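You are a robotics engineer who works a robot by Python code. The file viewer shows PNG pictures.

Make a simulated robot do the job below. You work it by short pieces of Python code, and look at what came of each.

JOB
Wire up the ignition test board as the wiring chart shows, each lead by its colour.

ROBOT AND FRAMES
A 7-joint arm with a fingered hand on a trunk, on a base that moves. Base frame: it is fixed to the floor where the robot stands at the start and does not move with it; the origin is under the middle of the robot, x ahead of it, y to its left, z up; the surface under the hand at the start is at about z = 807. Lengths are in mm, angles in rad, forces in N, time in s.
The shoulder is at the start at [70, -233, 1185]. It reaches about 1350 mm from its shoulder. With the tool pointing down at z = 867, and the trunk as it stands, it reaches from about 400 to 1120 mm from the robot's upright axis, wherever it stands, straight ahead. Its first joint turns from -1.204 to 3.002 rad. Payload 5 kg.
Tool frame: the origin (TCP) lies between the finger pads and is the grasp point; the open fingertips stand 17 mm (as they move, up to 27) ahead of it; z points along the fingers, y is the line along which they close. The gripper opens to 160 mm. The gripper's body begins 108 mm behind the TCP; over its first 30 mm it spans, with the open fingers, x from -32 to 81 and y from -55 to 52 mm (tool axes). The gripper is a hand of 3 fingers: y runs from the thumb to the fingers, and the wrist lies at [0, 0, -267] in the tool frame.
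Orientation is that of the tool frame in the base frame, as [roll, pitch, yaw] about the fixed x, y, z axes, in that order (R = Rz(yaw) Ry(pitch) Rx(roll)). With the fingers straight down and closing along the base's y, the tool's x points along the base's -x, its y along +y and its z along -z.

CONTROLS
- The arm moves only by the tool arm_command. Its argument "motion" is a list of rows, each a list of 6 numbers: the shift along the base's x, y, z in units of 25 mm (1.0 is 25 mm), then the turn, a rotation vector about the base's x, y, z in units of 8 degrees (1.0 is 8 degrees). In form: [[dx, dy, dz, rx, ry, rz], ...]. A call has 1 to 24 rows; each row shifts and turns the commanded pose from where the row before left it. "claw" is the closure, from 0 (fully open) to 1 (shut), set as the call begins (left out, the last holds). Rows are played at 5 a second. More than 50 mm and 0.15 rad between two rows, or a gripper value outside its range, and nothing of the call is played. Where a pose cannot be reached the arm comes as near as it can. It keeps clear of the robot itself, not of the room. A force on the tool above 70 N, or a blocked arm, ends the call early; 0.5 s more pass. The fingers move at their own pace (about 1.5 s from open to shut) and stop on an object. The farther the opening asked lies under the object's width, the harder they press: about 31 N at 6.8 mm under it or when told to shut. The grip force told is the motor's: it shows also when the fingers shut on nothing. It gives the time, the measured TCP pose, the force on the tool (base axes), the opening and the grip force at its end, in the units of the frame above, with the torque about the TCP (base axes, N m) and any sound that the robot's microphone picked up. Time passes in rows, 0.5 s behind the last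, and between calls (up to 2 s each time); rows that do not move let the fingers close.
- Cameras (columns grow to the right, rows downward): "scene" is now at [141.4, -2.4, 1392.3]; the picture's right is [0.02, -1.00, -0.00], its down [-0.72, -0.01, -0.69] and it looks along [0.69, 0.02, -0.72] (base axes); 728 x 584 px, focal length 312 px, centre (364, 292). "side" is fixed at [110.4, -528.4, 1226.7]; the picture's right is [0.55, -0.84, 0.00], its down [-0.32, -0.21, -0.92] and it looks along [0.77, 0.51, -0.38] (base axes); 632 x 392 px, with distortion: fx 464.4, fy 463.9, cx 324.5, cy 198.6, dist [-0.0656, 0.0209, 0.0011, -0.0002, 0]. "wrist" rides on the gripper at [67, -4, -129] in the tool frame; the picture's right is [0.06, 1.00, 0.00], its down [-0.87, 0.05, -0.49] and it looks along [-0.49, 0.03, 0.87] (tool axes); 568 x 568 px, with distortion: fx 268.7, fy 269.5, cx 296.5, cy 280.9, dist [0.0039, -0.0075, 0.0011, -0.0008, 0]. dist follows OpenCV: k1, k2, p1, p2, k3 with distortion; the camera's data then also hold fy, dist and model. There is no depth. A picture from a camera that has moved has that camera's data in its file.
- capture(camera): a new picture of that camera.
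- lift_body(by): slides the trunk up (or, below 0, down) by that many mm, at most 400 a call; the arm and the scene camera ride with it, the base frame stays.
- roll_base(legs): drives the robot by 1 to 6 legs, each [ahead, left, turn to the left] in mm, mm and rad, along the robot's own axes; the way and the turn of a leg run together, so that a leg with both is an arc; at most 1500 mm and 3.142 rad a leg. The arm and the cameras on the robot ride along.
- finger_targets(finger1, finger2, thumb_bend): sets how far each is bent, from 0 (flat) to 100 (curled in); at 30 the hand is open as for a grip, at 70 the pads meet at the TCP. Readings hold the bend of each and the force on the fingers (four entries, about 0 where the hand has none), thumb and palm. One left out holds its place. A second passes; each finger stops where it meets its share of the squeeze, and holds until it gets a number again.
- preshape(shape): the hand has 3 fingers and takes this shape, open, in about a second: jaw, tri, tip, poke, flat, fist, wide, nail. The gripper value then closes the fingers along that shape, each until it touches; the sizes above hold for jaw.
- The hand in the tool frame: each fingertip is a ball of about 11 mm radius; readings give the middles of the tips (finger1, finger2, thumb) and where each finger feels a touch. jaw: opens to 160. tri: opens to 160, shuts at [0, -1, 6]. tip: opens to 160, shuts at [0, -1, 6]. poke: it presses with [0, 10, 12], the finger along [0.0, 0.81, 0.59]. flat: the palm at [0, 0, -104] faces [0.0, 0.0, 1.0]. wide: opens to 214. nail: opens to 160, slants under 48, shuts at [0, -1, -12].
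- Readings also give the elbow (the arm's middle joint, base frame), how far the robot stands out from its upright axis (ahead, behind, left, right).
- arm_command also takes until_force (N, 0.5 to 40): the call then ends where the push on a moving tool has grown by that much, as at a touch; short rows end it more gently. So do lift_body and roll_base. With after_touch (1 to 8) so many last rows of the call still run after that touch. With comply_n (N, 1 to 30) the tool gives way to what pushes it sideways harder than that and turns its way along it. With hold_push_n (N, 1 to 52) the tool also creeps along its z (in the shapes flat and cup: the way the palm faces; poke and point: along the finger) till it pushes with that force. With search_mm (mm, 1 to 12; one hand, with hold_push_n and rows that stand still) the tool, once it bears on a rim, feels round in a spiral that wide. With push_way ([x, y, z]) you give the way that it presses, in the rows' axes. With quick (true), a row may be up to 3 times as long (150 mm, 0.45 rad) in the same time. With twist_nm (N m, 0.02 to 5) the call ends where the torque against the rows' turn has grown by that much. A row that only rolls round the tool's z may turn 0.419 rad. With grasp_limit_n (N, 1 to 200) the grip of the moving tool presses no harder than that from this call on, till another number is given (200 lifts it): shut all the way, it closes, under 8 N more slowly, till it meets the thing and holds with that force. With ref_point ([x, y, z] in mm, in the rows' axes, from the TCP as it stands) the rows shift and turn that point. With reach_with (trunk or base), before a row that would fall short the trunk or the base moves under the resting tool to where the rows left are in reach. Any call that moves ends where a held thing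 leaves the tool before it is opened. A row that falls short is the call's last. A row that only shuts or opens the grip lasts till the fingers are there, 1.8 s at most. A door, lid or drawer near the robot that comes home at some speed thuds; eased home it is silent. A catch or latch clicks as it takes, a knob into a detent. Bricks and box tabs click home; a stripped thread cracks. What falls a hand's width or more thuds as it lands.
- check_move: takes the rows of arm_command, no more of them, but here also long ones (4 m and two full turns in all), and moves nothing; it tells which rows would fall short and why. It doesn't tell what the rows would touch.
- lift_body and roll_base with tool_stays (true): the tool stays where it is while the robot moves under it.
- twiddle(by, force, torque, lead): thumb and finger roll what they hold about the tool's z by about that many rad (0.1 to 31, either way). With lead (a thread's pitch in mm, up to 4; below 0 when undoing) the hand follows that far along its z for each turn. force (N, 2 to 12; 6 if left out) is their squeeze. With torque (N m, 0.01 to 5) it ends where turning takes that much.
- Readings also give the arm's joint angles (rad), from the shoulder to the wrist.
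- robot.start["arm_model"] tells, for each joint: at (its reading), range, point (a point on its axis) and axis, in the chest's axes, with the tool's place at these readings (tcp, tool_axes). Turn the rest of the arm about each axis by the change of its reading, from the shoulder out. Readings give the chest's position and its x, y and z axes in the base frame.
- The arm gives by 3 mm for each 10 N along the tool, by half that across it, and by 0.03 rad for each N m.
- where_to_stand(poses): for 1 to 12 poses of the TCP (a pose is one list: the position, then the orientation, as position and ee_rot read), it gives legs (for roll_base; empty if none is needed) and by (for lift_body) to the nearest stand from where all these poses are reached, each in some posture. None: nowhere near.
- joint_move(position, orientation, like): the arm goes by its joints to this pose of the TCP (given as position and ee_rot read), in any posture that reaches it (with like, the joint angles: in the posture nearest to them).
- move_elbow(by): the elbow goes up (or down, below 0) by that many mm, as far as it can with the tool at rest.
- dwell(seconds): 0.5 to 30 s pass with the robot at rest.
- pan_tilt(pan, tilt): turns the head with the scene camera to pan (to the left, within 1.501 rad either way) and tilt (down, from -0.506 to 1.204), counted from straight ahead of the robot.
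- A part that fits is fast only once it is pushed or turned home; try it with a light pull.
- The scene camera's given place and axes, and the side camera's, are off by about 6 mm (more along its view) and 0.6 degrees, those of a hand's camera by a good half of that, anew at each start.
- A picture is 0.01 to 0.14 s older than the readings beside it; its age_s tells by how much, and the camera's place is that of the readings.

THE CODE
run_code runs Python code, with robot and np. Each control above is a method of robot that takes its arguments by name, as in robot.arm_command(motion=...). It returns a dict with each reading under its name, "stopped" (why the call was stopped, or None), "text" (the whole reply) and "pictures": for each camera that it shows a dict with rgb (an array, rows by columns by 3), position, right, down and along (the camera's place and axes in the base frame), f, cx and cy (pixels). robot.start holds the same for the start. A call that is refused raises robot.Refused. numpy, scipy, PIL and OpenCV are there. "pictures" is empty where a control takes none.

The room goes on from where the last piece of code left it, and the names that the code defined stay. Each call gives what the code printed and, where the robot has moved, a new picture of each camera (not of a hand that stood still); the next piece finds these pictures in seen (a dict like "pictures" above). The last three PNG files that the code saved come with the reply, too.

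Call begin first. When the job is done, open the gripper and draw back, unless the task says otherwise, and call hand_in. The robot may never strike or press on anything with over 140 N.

Request:
begin()

```text
The code runs in /workdir/runs/start0.
time: 0.0
position: [794.6, -102.1, 1076.3]
ee_rot: [-3.141, -0.002, 3.141]
force: [0.2, 0.7, 0.2]
wrist_torque: [0.03, 0.0, -0.01]
width: 159.7
grasp_force: 0.0
shape: jaw
bend: [30.0, 30.0, 30.0]
finger forces: [0.0, 0.0, 0.0, 0.0, 0.0, 0.1]
fingertips: [[15.4, 89.8, 7.0], [-15.0, 90.4, 7.0], [0.2, -92.0, 4.9]]
joint angles: [2.135, 0.436, -1.908, 1.632, -1.461, 0.496, 1.136]
elbow: [520.2, -437.4, 1453.0]
trunk travel left (down, up): [-575.0, 365.0]
robot x, y, heading: [-2.5, -1.3, 0.005]
stands out: [857.0, 280.0, 280.0, 535.0]
chest position: [5.9, -3.9, 1185.1]
chest axes: [[1.0, 0.0, -0.0048], [0.0, 1.0, 0.003], [0.0048, -0.003, 1.0]]
head pan, tilt: [0.021, 0.803]
at 0 s; pictures: scene, wrist, side
```

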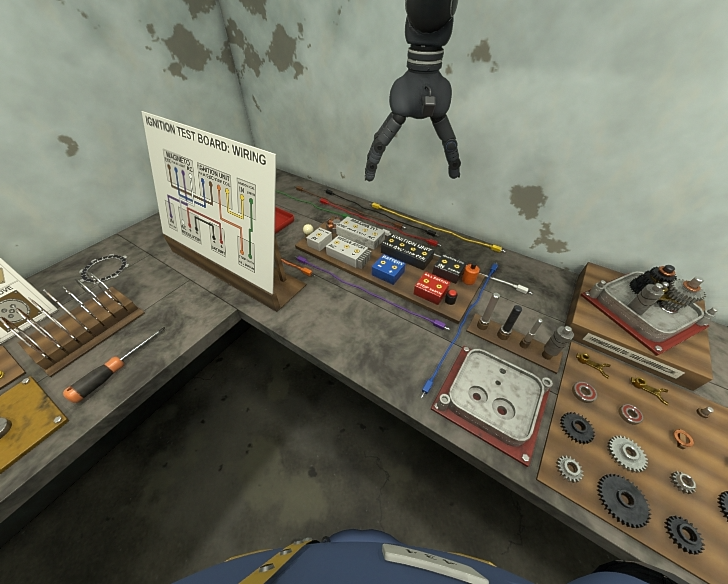

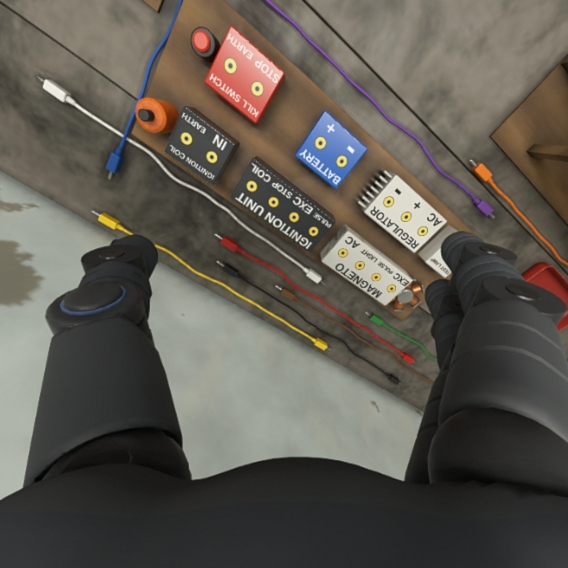

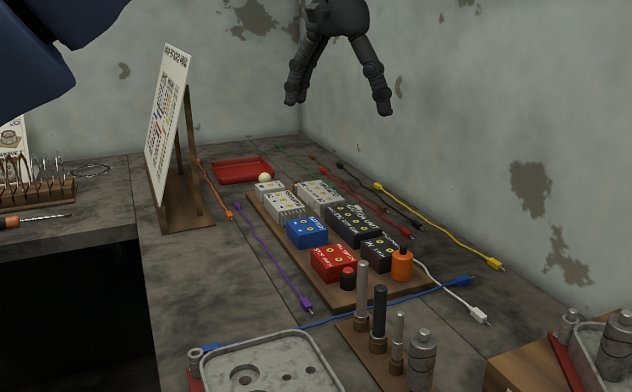

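```python
from PIL import Image
import cv2, os
print(os.getcwd())
s=robot.start
for k,v in s.items():
    if k not in('pictures','text'): print(k,v)
for c,p in s['pictures'].items():
    print(c,{k:v for k,v in p.items() if k!='rgb'})
def crop(p,x0,y0,x1,y1,sc,name):
    im=p['rgb'] if isinstance(p,dict) else p
    im=im[y0:y1,x0:x1]
    im=cv2.resize(im,None,fx=sc,fy=sc,interpolation=cv2.INTER_CUBIC)
    Image.fromarray(im).save(name)
crop(s['pictures']['scene'],130,100,290,310,6,'a.png')
crop(s['pictures']['scene'],260,170,550,410,4,'b.png')
crop(s['pictures']['wrist'],0,0,568,420,2.5,'c.png')
```

```text
/workdir/runs/start0
stopped None
time 0.0
position [794.6, -102.1, 1076.3]
ee_rot [-3.141, -0.002, 3.141]
force [0.2, 0.7, 0.2]
wrist_torque [0.03, 0.0, -0.01]
width 159.7
grasp_force 0.0
shape jaw
bend [30.0, 30.0, 30.0]
finger forces [0.0, 0.0, 0.0, 0.0, 0.0, 0.1]
fingertips [[15.4, 89.8, 7.0], [-15.0, 90.4, 7.0], [0.2, -92.0, 4.9]]
joint angles [2.135, 0.436, -1.908, 1.632, -1.461, 0.496, 1.136]
elbow [520.2, -437.4, 1453.0]
trunk travel left (down, up) [-575.0, 365.0]
robot x, y, heading [-2.5, -1.3, 0.005]
stands out [857.0, 280.0, 280.0, 535.0]
chest position [5.9, -3.9, 1185.1]
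chest axes [[1.0, 0.0, -0.0048], [0.0, 1.0, 0.003], [0.0048, -0.003, 1.0]]
head pan, tilt [0.021, 0.803]
arm_model {'at': [2.13384, 0.43581, -1.90764, 1.63171, -1.46171, 0.49498, 1.13673], 'range': [[-1.15192, 2.96706], [-0.40143, 2.56563], [-2.56563, 2.56563], [0.03491, 2.51327], [-1.46608, 1.46608], [-2.00713, 2.00713], [-3.00197, 3.00197]], 'point': [[64.3, -141.7, 1.3], [64.3, -229.7, 1.5], [193.0, -300.5, 83.9], [512.8, -433.6, 273.5], [740.5, -74.5, 250.8], [781.8, -93.8, 168.3], [782.3, -94.1, 113.3]], 'axis': [[0.0, -1.0, 0.003], [0.5378, -0.0025, -0.8431], [0.7643, -0.4206, 0.4888], [-0.3899, 0.3023, 0.8698], [0.7941, -0.3678, 0.4838], [0.4209, 0.9071, -0.0013], [0.0086, -0.0054, -0.9999]], 'slides': [False, False, False, False, False, False, False], 'tcp': [784.1, -95.2, -98.4], 'tool_axes': [[-1.0, 0.0003, -0.0086], [0.0004, 1.0, -0.0054], [0.0086, -0.0054, -0.9999]]}
scene {'position': array([ 141.4,   -2.4, 1392.3]), 'right': array([ 0.0208, -0.9998, -0.0031]), 'down': array([-0.722 , -0.0129, -0.6918]), 'along': array([ 0.6916,  0.0166, -0.7221]), 'f': 312.1, 'cx': 364.0, 'cy': 292.0, 'age_s': 0.03}
wrist {'position': array([ 726.9, -107.5, 1207.7]), 'right': array([-0.0599,  0.9982,  0.0012]), 'down': array([0.8702, 0.0516, 0.49  ]), 'along': array([ 0.489 ,  0.0304, -0.8718]), 'f': 268.7, 'cx': 296.5, 'cy': 280.9, 'fy': 269.5, 'dist': array([ 0.0039, -0.0075,  0.0011, -0.0008,  0.    ]), 'model': 'radial', 'age_s': 0.034}
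side {'position': array([ 110.4, -528.4, 1226.7]), 'right': array([ 0.5479, -0.8365,  0.    ]), 'down': array([-0.3186, -0.2087, -0.9247]), 'along': array([ 0.7735,  0.5066, -0.3808]), 'f': 464.4, 'cx': 324.5, 'cy': 198.6, 'fy': 463.9, 'dist': array([-0.0656,  0.0209,  0.0011, -0.0002,  0.    ]), 'model': 'radial', 'age_s': 0.043}
at 0 s; pictures: a.png, b.png, c.png
```

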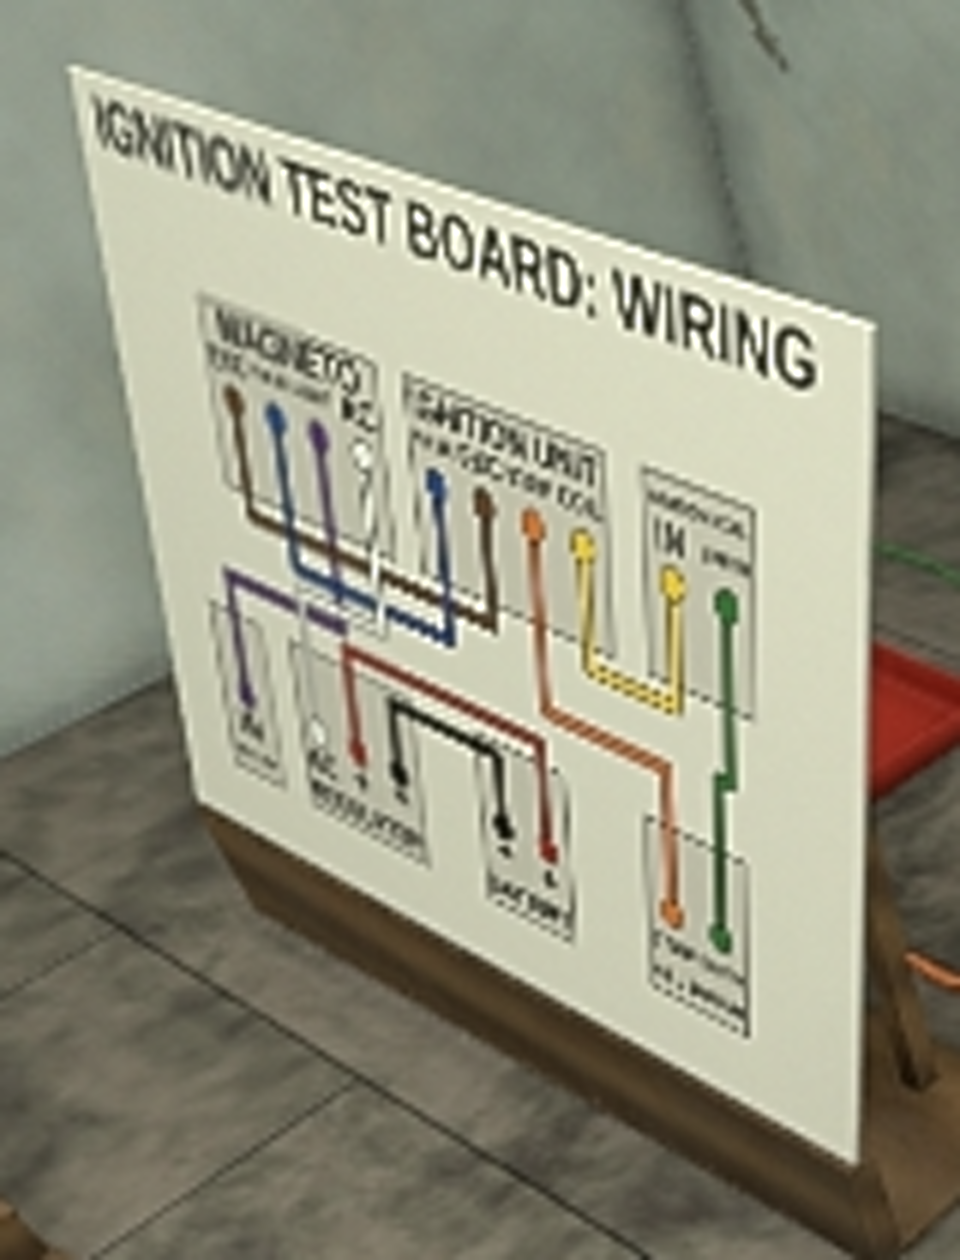

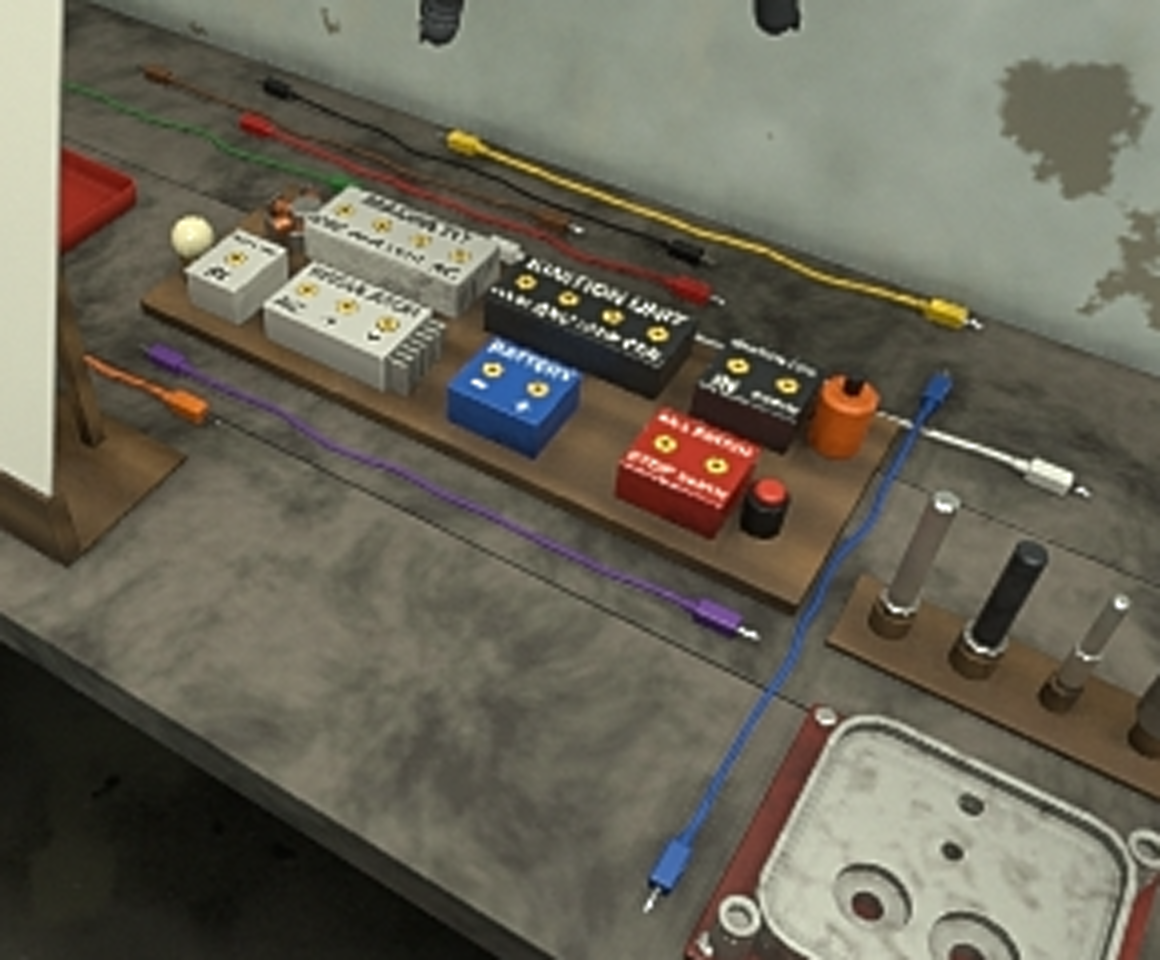

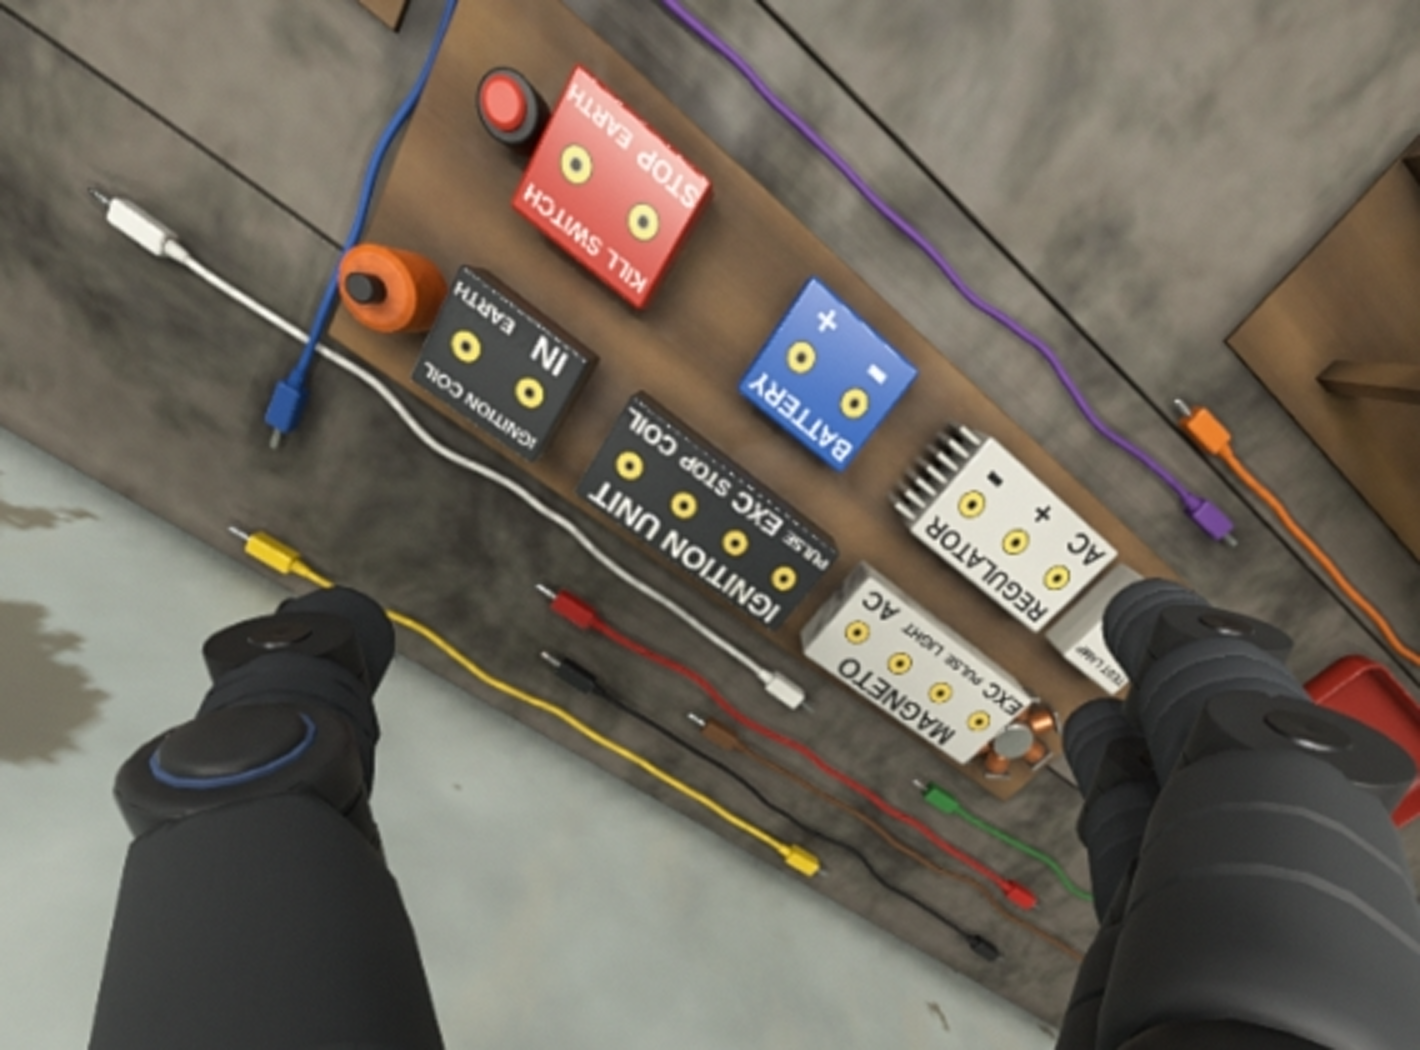

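```python
from scipy.spatial.transform import Rotation as Rot
np.set_printoptions(precision=2,suppress=True,linewidth=160)
def ray(p,u,v):
    fx=p['f'];fy=p.get('fy',fx)
    K=np.array([[fx,0,p['cx']],[0,fy,p['cy']],[0,0,1]])
    d=p.get('dist',None)
    if d is None: x,y=(u-p['cx'])/fx,(v-p['cy'])/fy
    else:
        x,y=cv2.undistortPoints(np.array([[[u,v]]],float),K,np.array(d,float))[0,0]
    r=np.array(p['right'])*x+np.array(p['down'])*y+np.array(p['along'])
    return np.array(p['position'],float),r/np.linalg.norm(r)
def onz(p,u,v,z):
    o,r=ray(p,u,v); return o+r*(z-o[2])/r[2]
def proj(p,X):
    X=np.atleast_2d(np.array(X,float))-p['position']
    c=np.stack([X@p['right'],X@p['down'],X@p['along']],1)
    fx=p['f'];fy=p.get('fy',fx)
    K=np.array([[fx,0,p['cx']],[0,fy,p['cy']],[0,0,1]])
    d=np.array(p.get('dist',np.zeros(5)),float)
    return cv2.projectPoints(c,np.zeros(3),np.zeros(3),K,d)[0][:,0]
def tri(obs):
    A=np.zeros((3,3));b=np.zeros(3);rs=[]
    for p,u,v in obs:
        o,r=ray(p,u,v);M=np.eye(3)-np.outer(r,r);A+=M;b+=M@o;rs.append((o,M))
    X=np.linalg.solve(A,b)
    return X,[round(float(np.linalg.norm(M@(X-o))),1) for o,M in rs]
P0=s['pictures'];W=P0['wrist'];S=P0['scene'];D=P0['side']
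def sb(x,y): return (S,260+(x+.5)/4-.5,170+(y+.5)/4-.5)
def wc(x,y): return (W,(x+.5)/2.5-.5,(y+.5)/2.5-.5)
for n,a,b in [('kE',(716,465),(576,164)),('kS',(665,442),(643,221)),('b+',(538,389),(801,356)),('b-',(492,370),(854,402)),('cE',(787,385),(465,346)),('cIN',(738,366),(529,392)),('uC',(657,333),(629,465)),('uP',(526,282),(784,578)),('mAC',(459,257),(857,632)),('mE',(346,210),(979,721)),('rAC',(307,289),(1057,577)),('r-',(388,324),(972,503)),
   ('white',(1050,475),(137,225)),('yel',(945,313),(270,552)),('yel2',(463,142),(800,858)),('pur',(165,357),(1212,519)),('or',(187,405),(1206,431)),('blk2',(277,89),(984,944))]:
    print(n,*tri([sb(*a),wc(*b)]))
for n,uv in [('chart bl',(163,234)),('chart br',(273,294)),('edge',(240,312)),('edge',(400,415)),('edge',(620,555)),('wall',(280,172)),('wall',(570,273)),('ledge',(100,440)),('blue',(427,386)),('pur',(439,323)),('gearcase',(466,347)),('gearcase',(432,408)),('shaft',(467,331))]:
    print(n,onz(S,*uv,807))
```

```text
kE [ 674.16 -173.48  861.19] [4.5, 4.5]
kS [ 691.97 -145.6   862.26] [5.2, 5.2]
b+ [738.97 -72.18 860.59] [7.1, 7.1]
b- [757.26 -43.99 859.29] [8.0, 8.0]
cE [ 742.74 -226.73  865.91] [3.8, 3.8]
cIN [ 760.06 -199.1   866.26] [4.5, 4.5]
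uC [ 789.72 -151.85  867.99] [6.2, 6.2]
uP [844.14 -69.58 865.1 ] [8.4, 8.4]
mAC [875.67 -24.18 860.87] [9.8, 9.8]
mE [933.24  60.4  857.75] [10.8, 10.8]
rAC [840.19  82.51 855.41] [10.2, 10.2]
r- [801.96  24.72 857.99] [9.1, 9.1]
white [ 701.94 -389.36  828.19] [0.7, 0.7]
yel [ 852.52 -361.62  838.81] [1.5, 1.5]
yel2 [1070.09  -31.48  835.02] [13.4, 13.4]
pur [812.45 184.31 814.72] [10.0, 10.0]
or [764.91 161.83 813.58] [9.5, 9.5]
blk2 [1182.62  139.14  814.31] [15.0, 15.0]
chart bl [945.21 653.5  807.  ]
chart br [690.63 246.06 807.  ]
edge [628.69 313.5  807.  ]
edge [382.23 -63.46 807.  ]
edge [ 186.27 -366.92  807.  ]
wall [1380.21  371.26  807.  ]
wall [ 784.41 -553.8   807.  ]
ledge [326.69 475.99 807.  ]
blue [ 442.1  -121.27  807.  ]
pur [ 603.46 -168.73  807.  ]
gearcase [ 537.01 -218.8   807.  ]
gearcase [ 396.92 -125.46  807.  ]
shaft [ 581.15 -230.11  807.  ]
at 0 s; pictures: none, as the robot has not moved
```

```python
last=s
def st(r,full=False):
    global last
    last=r
    print('t',r['time'],'pos',r['position'],'rot',r['ee_rot'],'F',r['force'],'T',r['wrist_torque'],'w',r['width'],'gf',r['grasp_force'],'stop',r['stopped'])
    if full: print(r['text'])
Z=[0]*6
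r=robot.preshape(shape='tip'); st(r,True)
ims=[]
for c in (0.5,0.8,0.9,1.0):
    r=robot.arm_command(motion=[Z]*5,claw=c); st(r); print(r['fingertips'],r['bend'],list(r['pictures']))
    if c==0.9: tip9=r['pictures']
r=robot.preshape(shape='nail'); st(r)
for c in (0.5,0.7,0.8,0.9,1.0,0.9):
    r=robot.arm_command(motion=[Z]*5,claw=c); st(r); print(r['fingertips'],r['bend'])
nail9=r['pictures']
Image.fromarray(np.hstack([tip9['wrist']['rgb'],nail9['wrist']['rgb']])).save('a.png')
Image.fromarray(cv2.resize(np.hstack([tip9['side']['rgb'][0:140,270:410],nail9['side']['rgb'][0:140,270:410]]),None,fx=5,fy=5,interpolation=cv2.INTER_CUBIC)).save('b.png')
Image.fromarray(cv2.resize(np.hstack([tip9['scene']['rgb'][60:200,350:490],nail9['scene']['rgb'][60:200,350:490]]),None,fx=5,fy=5,interpolation=cv2.INTER_CUBIC)).save('c.png')
```

```text
t 0.9 pos [794.8, -102.2, 1075.9] rot [3.14, -0.002, 3.141] F [-0.2, 0.7, 0.2] T [-0.01, 0.02, 0.01] w 159.7 gf 0.0 stop None
time: 0.9
position: [794.8, -102.2, 1075.9]
ee_rot: [3.14, -0.002, 3.141]
force: [-0.2, 0.7, 0.2]
wrist_torque: [-0.01, 0.02, 0.01]
width: 159.7
grasp_force: 0.0
shape: tip
bend: [30.0, 30.0, 30.0]
finger forces: [0.0, 0.0, 0.0, 0.0, 0.1, 0.1]
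fingertips: [[15.4, 89.8, 7.0], [-15.0, 90.4, 7.0], [0.2, -92.0, 4.9]]
joint angles: [2.133, 0.436, -1.908, 1.63, -1.461, 0.496, 1.136]
elbow: [520.2, -437.4, 1453.0]
trunk travel left (down, up): [-575.0, 365.0]
robot x, y, heading: [-2.5, -1.3, 0.005]
stands out: [858.0, 280.0, 280.0, 535.0]
chest position: [5.9, -4.0, 1185.1]
chest axes: [[1.0, 0.0, -0.0048], [0.0, 1.0, 0.003], [0.0048, -0.003, 1.0]]
head pan, tilt: [0.021, 0.803]
t 4.1 pos [793.3, -101.1, 1079.3] rot [3.14, -0.002, 3.141] F [0.3, -0.4, -0.1] T [0.01, 0.04, -0.01] w 79.5 gf 0.1 stop None
[[13.9, 49.6, 5.9], [-14.9, 50.2, 5.6], [0.4, -52.0, 4.6]] [50.0, 50.0, 50.0] []
t 6.0 pos [793.4, -101.1, 1079.0] rot [3.14, -0.002, 3.141] F [0.0, -0.3, -0.1] T [0.01, -0.04, 0.01] w 32.6 gf 0.0 stop None
[[14.4, 26.7, 6.4], [-15.1, 27.3, 5.5], [0.0, -27.8, 5.1]] [62.0, 62.0, 62.0] []
t 7.8 pos [793.4, -101.1, 1079.0] rot [3.14, -0.002, 3.141] F [0.2, -0.5, -0.8] T [-0.01, 0.03, -0.02] w 16.9 gf 0.0 stop None
[[14.5, 18.2, 5.6], [-15.2, 18.2, 6.2], [0.0, -19.7, 4.3]] [66.0, 66.0, 66.0] []
t 9.6 pos [793.4, -101.1, 1079.0] rot [3.14, -0.002, 3.141] F [-0.1, -0.4, -0.5] T [0.02, 0.02, 0.0] w 0.0 gf 31.2 stop None
[[15.6, 4.3, 4.4], [-14.7, 4.8, 4.1], [0.6, -3.3, 1.9]] [73.0, 73.0, 73.0] []
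t 10.5 pos [793.3, -101.1, 1079.0] rot [3.14, -0.002, 3.141] F [-0.6, -0.1, 0.5] T [0.0, 0.01, -0.02] w 160.1 gf 0.1 stop None
t 13.3 pos [793.4, -101.1, 1079.0] rot [3.14, -0.002, 3.141] F [0.1, 0.2, -0.4] T [0.0, -0.02, 0.01] w 80.1 gf 0.1 stop None
[[15.3, 49.6, 5.7], [-15.2, 49.8, 6.1], [-0.2, -52.2, 4.8]] [50.0, 50.0, 50.0]
t 15.3 pos [793.4, -101.1, 1079.0] rot [3.14, -0.002, 3.141] F [-0.4, -0.5, 0.1] T [-0.04, 0.0, 0.01] w 48.4 gf 0.1 stop None
[[14.7, 34.0, -11.8], [-15.0, 34.4, -12.0], [-0.2, -36.6, -12.2]] [62.0, 62.0, 46.0]
t 17.1 pos [793.4, -101.1, 1079.0] rot [3.14, -0.002, 3.141] F [-0.6, -0.8, -0.8] T [0.02, -0.01, -0.01] w 30.4 gf 0.1 stop None
[[15.3, 27.1, -11.6], [-15.5, 27.3, -11.9], [-0.4, -27.9, -12.6]] [67.0, 67.0, 52.0]
t 18.9 pos [793.4, -101.1, 1079.0] rot [3.14, -0.002, 3.141] F [-0.2, 0.7, 0.0] T [-0.03, -0.02, 0.0] w 15.3 gf 0.1 stop None
[[15.3, 18.2, -11.9], [-14.4, 18.0, -11.7], [0.7, -20.4, -13.2]] [71.0, 71.0, 57.0]
t 21.0 pos [793.4, -101.1, 1079.0] rot [3.14, -0.002, 3.141] F [0.4, -0.1, -0.4] T [0.05, 0.01, -0.01] w 0.0 gf 31.2 stop None
[[14.7, 3.5, -13.5], [-14.9, 3.3, -12.6], [-0.1, -6.0, -15.3]] [77.0, 77.0, 85.0]
t 22.8 pos [793.4, -101.1, 1079.0] rot [3.14, -0.002, 3.141] F [0.1, 0.5, -0.6] T [0.0, 0.03, 0.04] w 13.8 gf 0.0 stop None
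[[15.5, 17.5, -12.0], [-14.9, 18.3, -12.1], [0.4, -19.3, -12.6]] [71.0, 71.0, 57.0]
Traceback (most recent call last):
  File "code3", line 18, in <module>
    Image.fromarray(np.hstack([tip9['wrist']['rgb'],nail9['wrist']['rgb']])).save('a.png')
                               ~~~~^^^^^^^^^
KeyError: 'wrist'
at 23 s; pictures: scene, wrist, side
```

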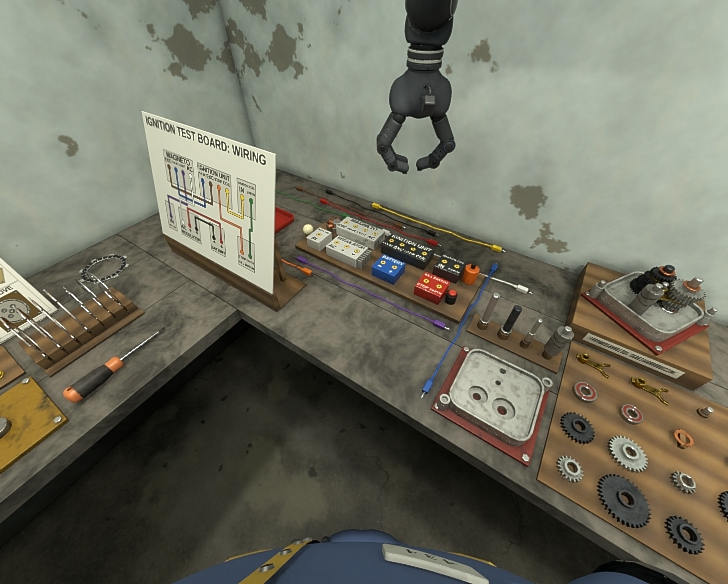

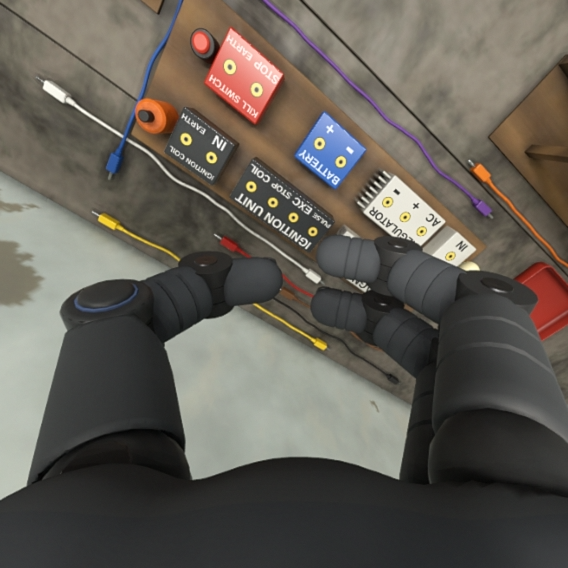

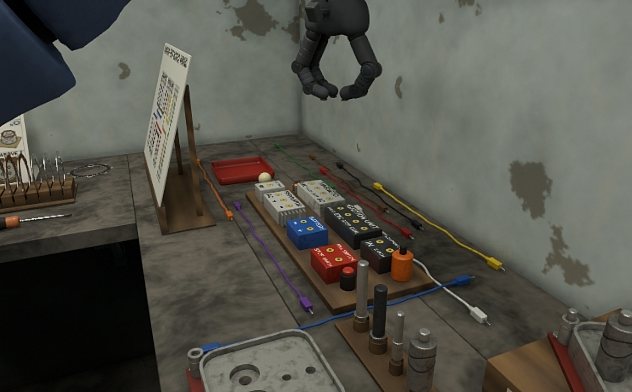

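```python
import pickle
def Rof(r): return Rot.from_euler('xyz',r['ee_rot']).as_matrix()
def Pof(r): return np.array(r['position'],float)
def cap(c='wrist'):
    global last
    r=robot.capture(camera=c)
    p=r['pictures'][c]
    if 'position' in r and 'ee_rot' in r: last=r
    p['tcp']=Pof(last);p['R']=Rof(last)
    return p
r=robot.capture(camera='wrist');print(r['text'],r.keys())
def rows_to(p0,R0,p1,R1,step=25,astep=0.1):
    d=np.array(p1,float)-p0
    rv=Rot.from_matrix(R1@R0.T).as_rotvec()
    n=int(max(1,np.ceil(np.linalg.norm(d)/step),np.ceil(np.linalg.norm(rv)/astep)))
    row=list(d/n/25)+list(np.degrees(rv)/n/8)
    return [[float(x) for x in row] for i in range(n)]
def Rdown(az,tilt=0):
    # tool z down, tool x at azimuth az (deg); tilt>0 leans the fingers (z) toward -x
    a=np.radians(az);x=np.array([np.cos(a),np.sin(a),0]);z=np.array([0,0,-1.]);y=np.cross(z,x)
    return np.stack([x,y,z],1)@Rot.from_euler('y',-tilt,degrees=True).as_matrix()
print(Rdown(180),Rdown(180,30))
hand=[]
robot.preshape(shape='tip')
r=robot.arm_command(motion=[Z]*5,claw=0.92);st(r)
a=cap();b=cap('side');c=cap('scene')
Image.fromarray(cv2.resize(a['rgb'][150:450,100:500],None,fx=3,fy=3,interpolation=cv2.INTER_CUBIC)).save('a.png')
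Image.fromarray(cv2.resize(np.hstack([b['rgb'][0:140,270:410],c['rgb'][60:200,350:490]]),None,fx=5,fy=5,interpolation=cv2.INTER_CUBIC)).save('b.png')
```

```text
taken dict_keys(['stopped', 'text', 'taken', 'pictures'])
[[-1.  0.  0.]
 [ 0.  1.  0.]
 [ 0.  0. -1.]] [[-0.87  0.    0.5 ]
 [ 0.    1.   -0.  ]
 [-0.5   0.   -0.87]]
t 27.5 pos [793.4, -101.1, 1079.0] rot [3.14, -0.002, 3.141] F [0.0, -0.1, 0.3] T [0.01, 0.0, 0.02] w 12.2 gf 0.1 stop None
at 28 s; pictures: scene, wrist, side, a.png, b.png
```

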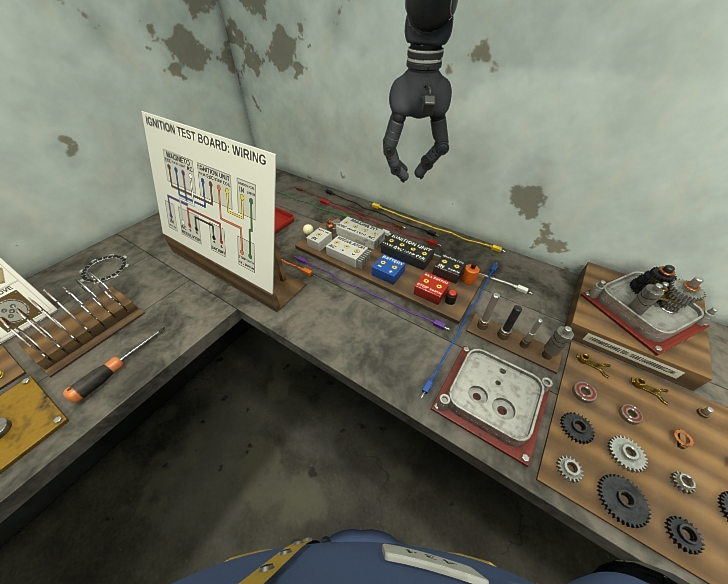

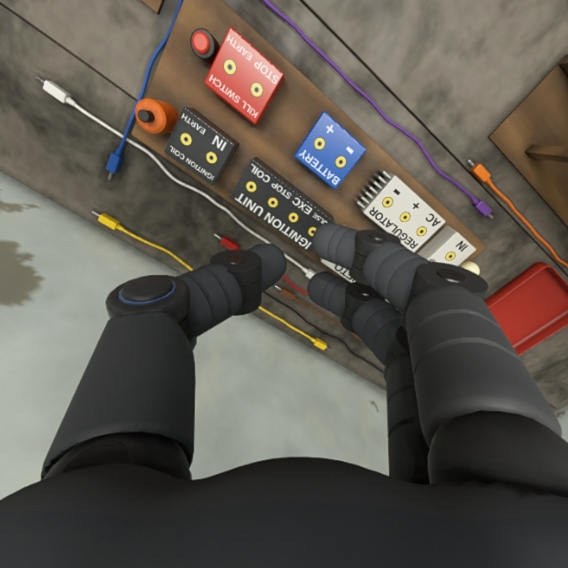

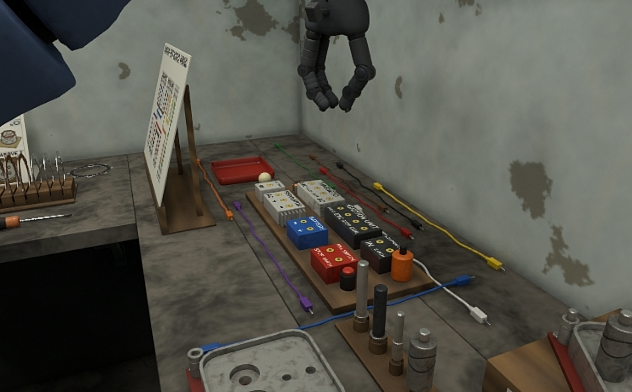

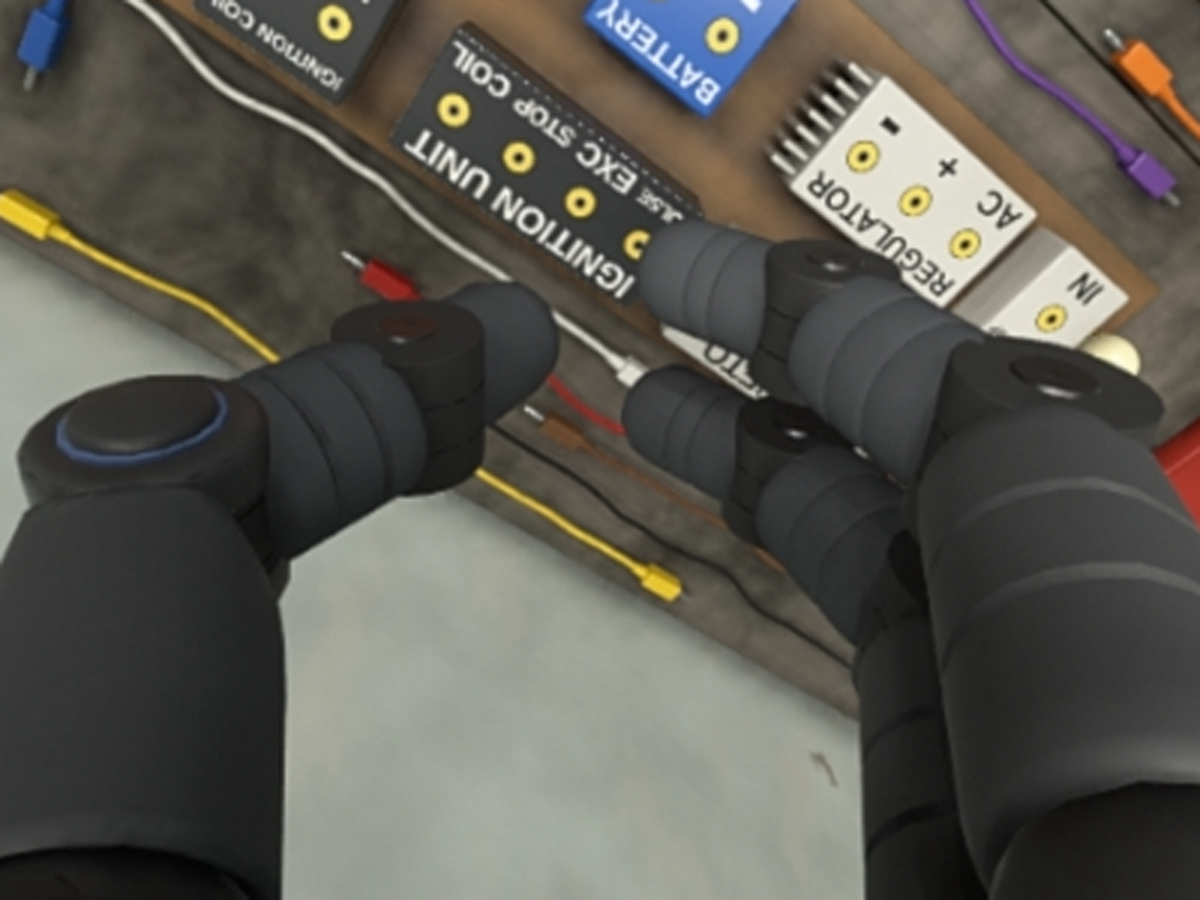

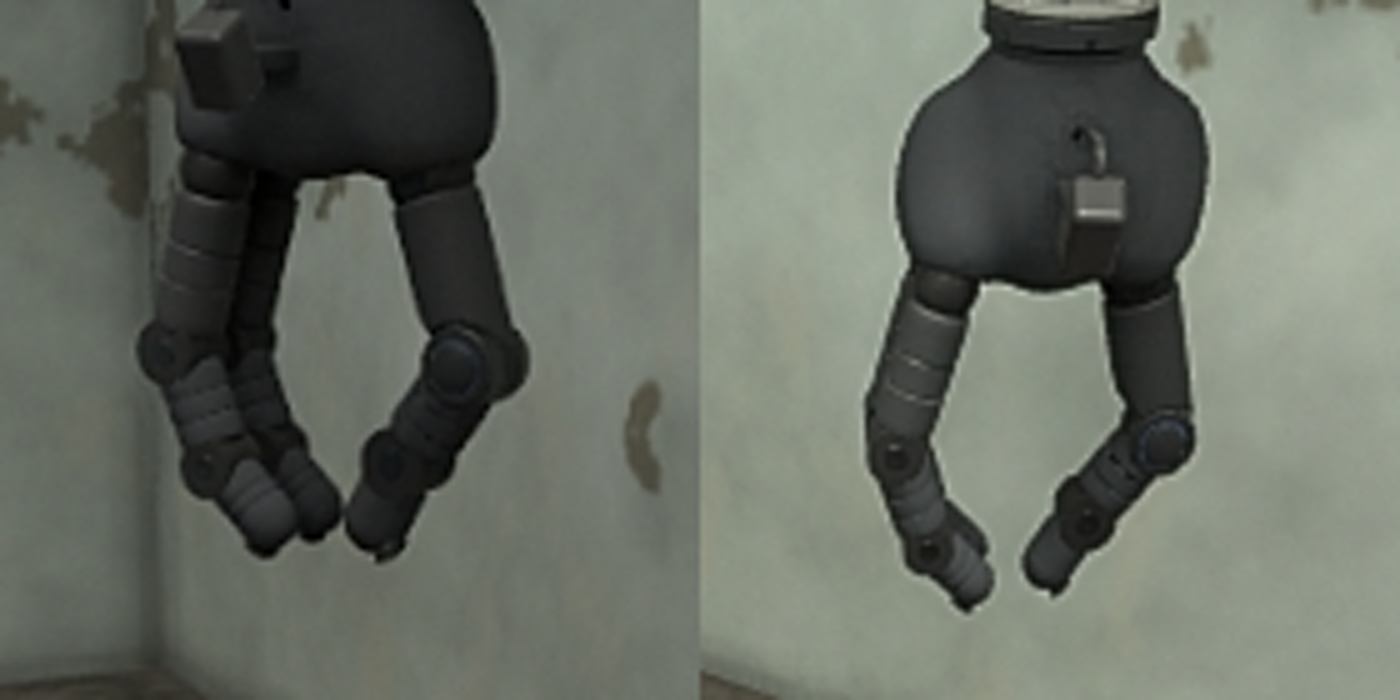

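```python
def chk(p1,R1):
    rows=rows_to(Pof(last),Rof(last),p1,R1,step=100,astep=0.3)
    r=robot.check_move(motion=rows[:24]); return r['text']
def go(p1,R1=None,step=30,astep=0.1,claw=None,fix=1,quiet=False,**kw):
    global last
    p1=np.array(p1,float)
    if R1 is None: R1=Rof(last)
    rows=rows_to(Pof(last),Rof(last),p1,R1,step,astep)
    k=dict(kw)
    if claw is not None:k['claw']=claw
    for i in range(0,len(rows),24):
        r=robot.arm_command(motion=rows[i:i+24],**k); last=r
        if r['stopped']: st(r,True); return r
    for i in range(fix):
        e=p1-Pof(last);a=np.linalg.norm(Rot.from_matrix(R1@Rof(last).T).as_rotvec())
        if np.linalg.norm(e)>15 or a>0.08:
            print('OFF',e,a);print(r['text']);break
        if np.linalg.norm(e)>0.7 or a>0.008:
            r=robot.arm_command(motion=rows_to(Pof(last),Rof(last),p1,R1,step,astep),**kw); last=r
    if not quiet: st(r); print('   q',r['joint angles'],'elbow',r['elbow'])
    return r
Uv=np.array([0.545,0.8385,0]);Wv=np.array([0.8385,-0.545,0]);Zv=np.array([0,0,1.])
def B(u,w,z): return u*Uv+w*Wv+z*Zv
def toB(p): p=np.array(p,float); return np.array([p@Uv,p@Wv,p[2]])
def show(p,name='a.png',sc=2,box=None):
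    im=p['rgb']
    if box: im=im[box[1]:box[3],box[0]:box[2]]
    Image.fromarray(cv2.resize(im,None,fx=sc,fy=sc,interpolation=cv2.INTER_CUBIC)).save(name)
st(robot.preshape(shape='jaw'))
V=[]
print(toB(Pof(last)))
print(chk(B(280,700,960),Rdown(147)))
go(B(280,700,960),Rdown(147));V.append(cap());show(V[-1],'a.png')
go(B(460,700,960),Rdown(147));V.append(cap());show(V[-1],'b.png')
go(B(200,600,900)+[0,0,40],Rdown(147,-15));V.append(cap());show(V[-1],'c.png')
```

```text
t 28.4 pos [793.3, -101.1, 1079.0] rot [3.14, -0.002, 3.141] F [-0.5, -0.3, -0.2] T [0.0, 0.02, -0.01] w 159.0 gf 0.0 stop None
[ 347.58  720.28 1079.  ]
every row is in reach
fingertips at the last pose, as now bent (base frame): [[775.0, -64.0, 953.0], [800.0, -81.0, 953.0], [691.0, -222.0, 954.0]]
t 30.8 pos [739.2, -146.7, 961.0] rot [3.139, -0.003, 2.566] F [-0.5, 0.4, 0.2] T [0.0, 0.01, 0.01] w 158.1 gf 0.1 stop None
   q [2.121, 0.545, -2.063, 1.881, -1.246, 0.382, 1.859] elbow [503.1, -496.2, 1429.1]
t 33.3 pos [838.0, 6.1, 958.3] rot [3.141, -0.002, 2.566] F [0.2, -0.4, -0.1] T [0.01, 0.01, -0.04] w 158.1 gf 0.2 stop None
   q [2.032, 0.234, -2.033, 1.511, -1.248, 0.463, 1.824] elbow [572.4, -332.4, 1418.5]
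t 36.5 pos [610.9, -159.1, 940.3] rot [-3.131, -0.262, 2.564] F [0.3, -0.1, -0.5] T [-0.06, -0.02, 0.03] w 158.1 gf 0.1 stop None
   q [2.075, 0.705, -2.007, 2.073, -1.222, 0.529, 1.932] elbow [469.3, -571.8, 1384.3]
at 36 s; pictures: scene, wrist, side, a.png, b.png, c.png
```

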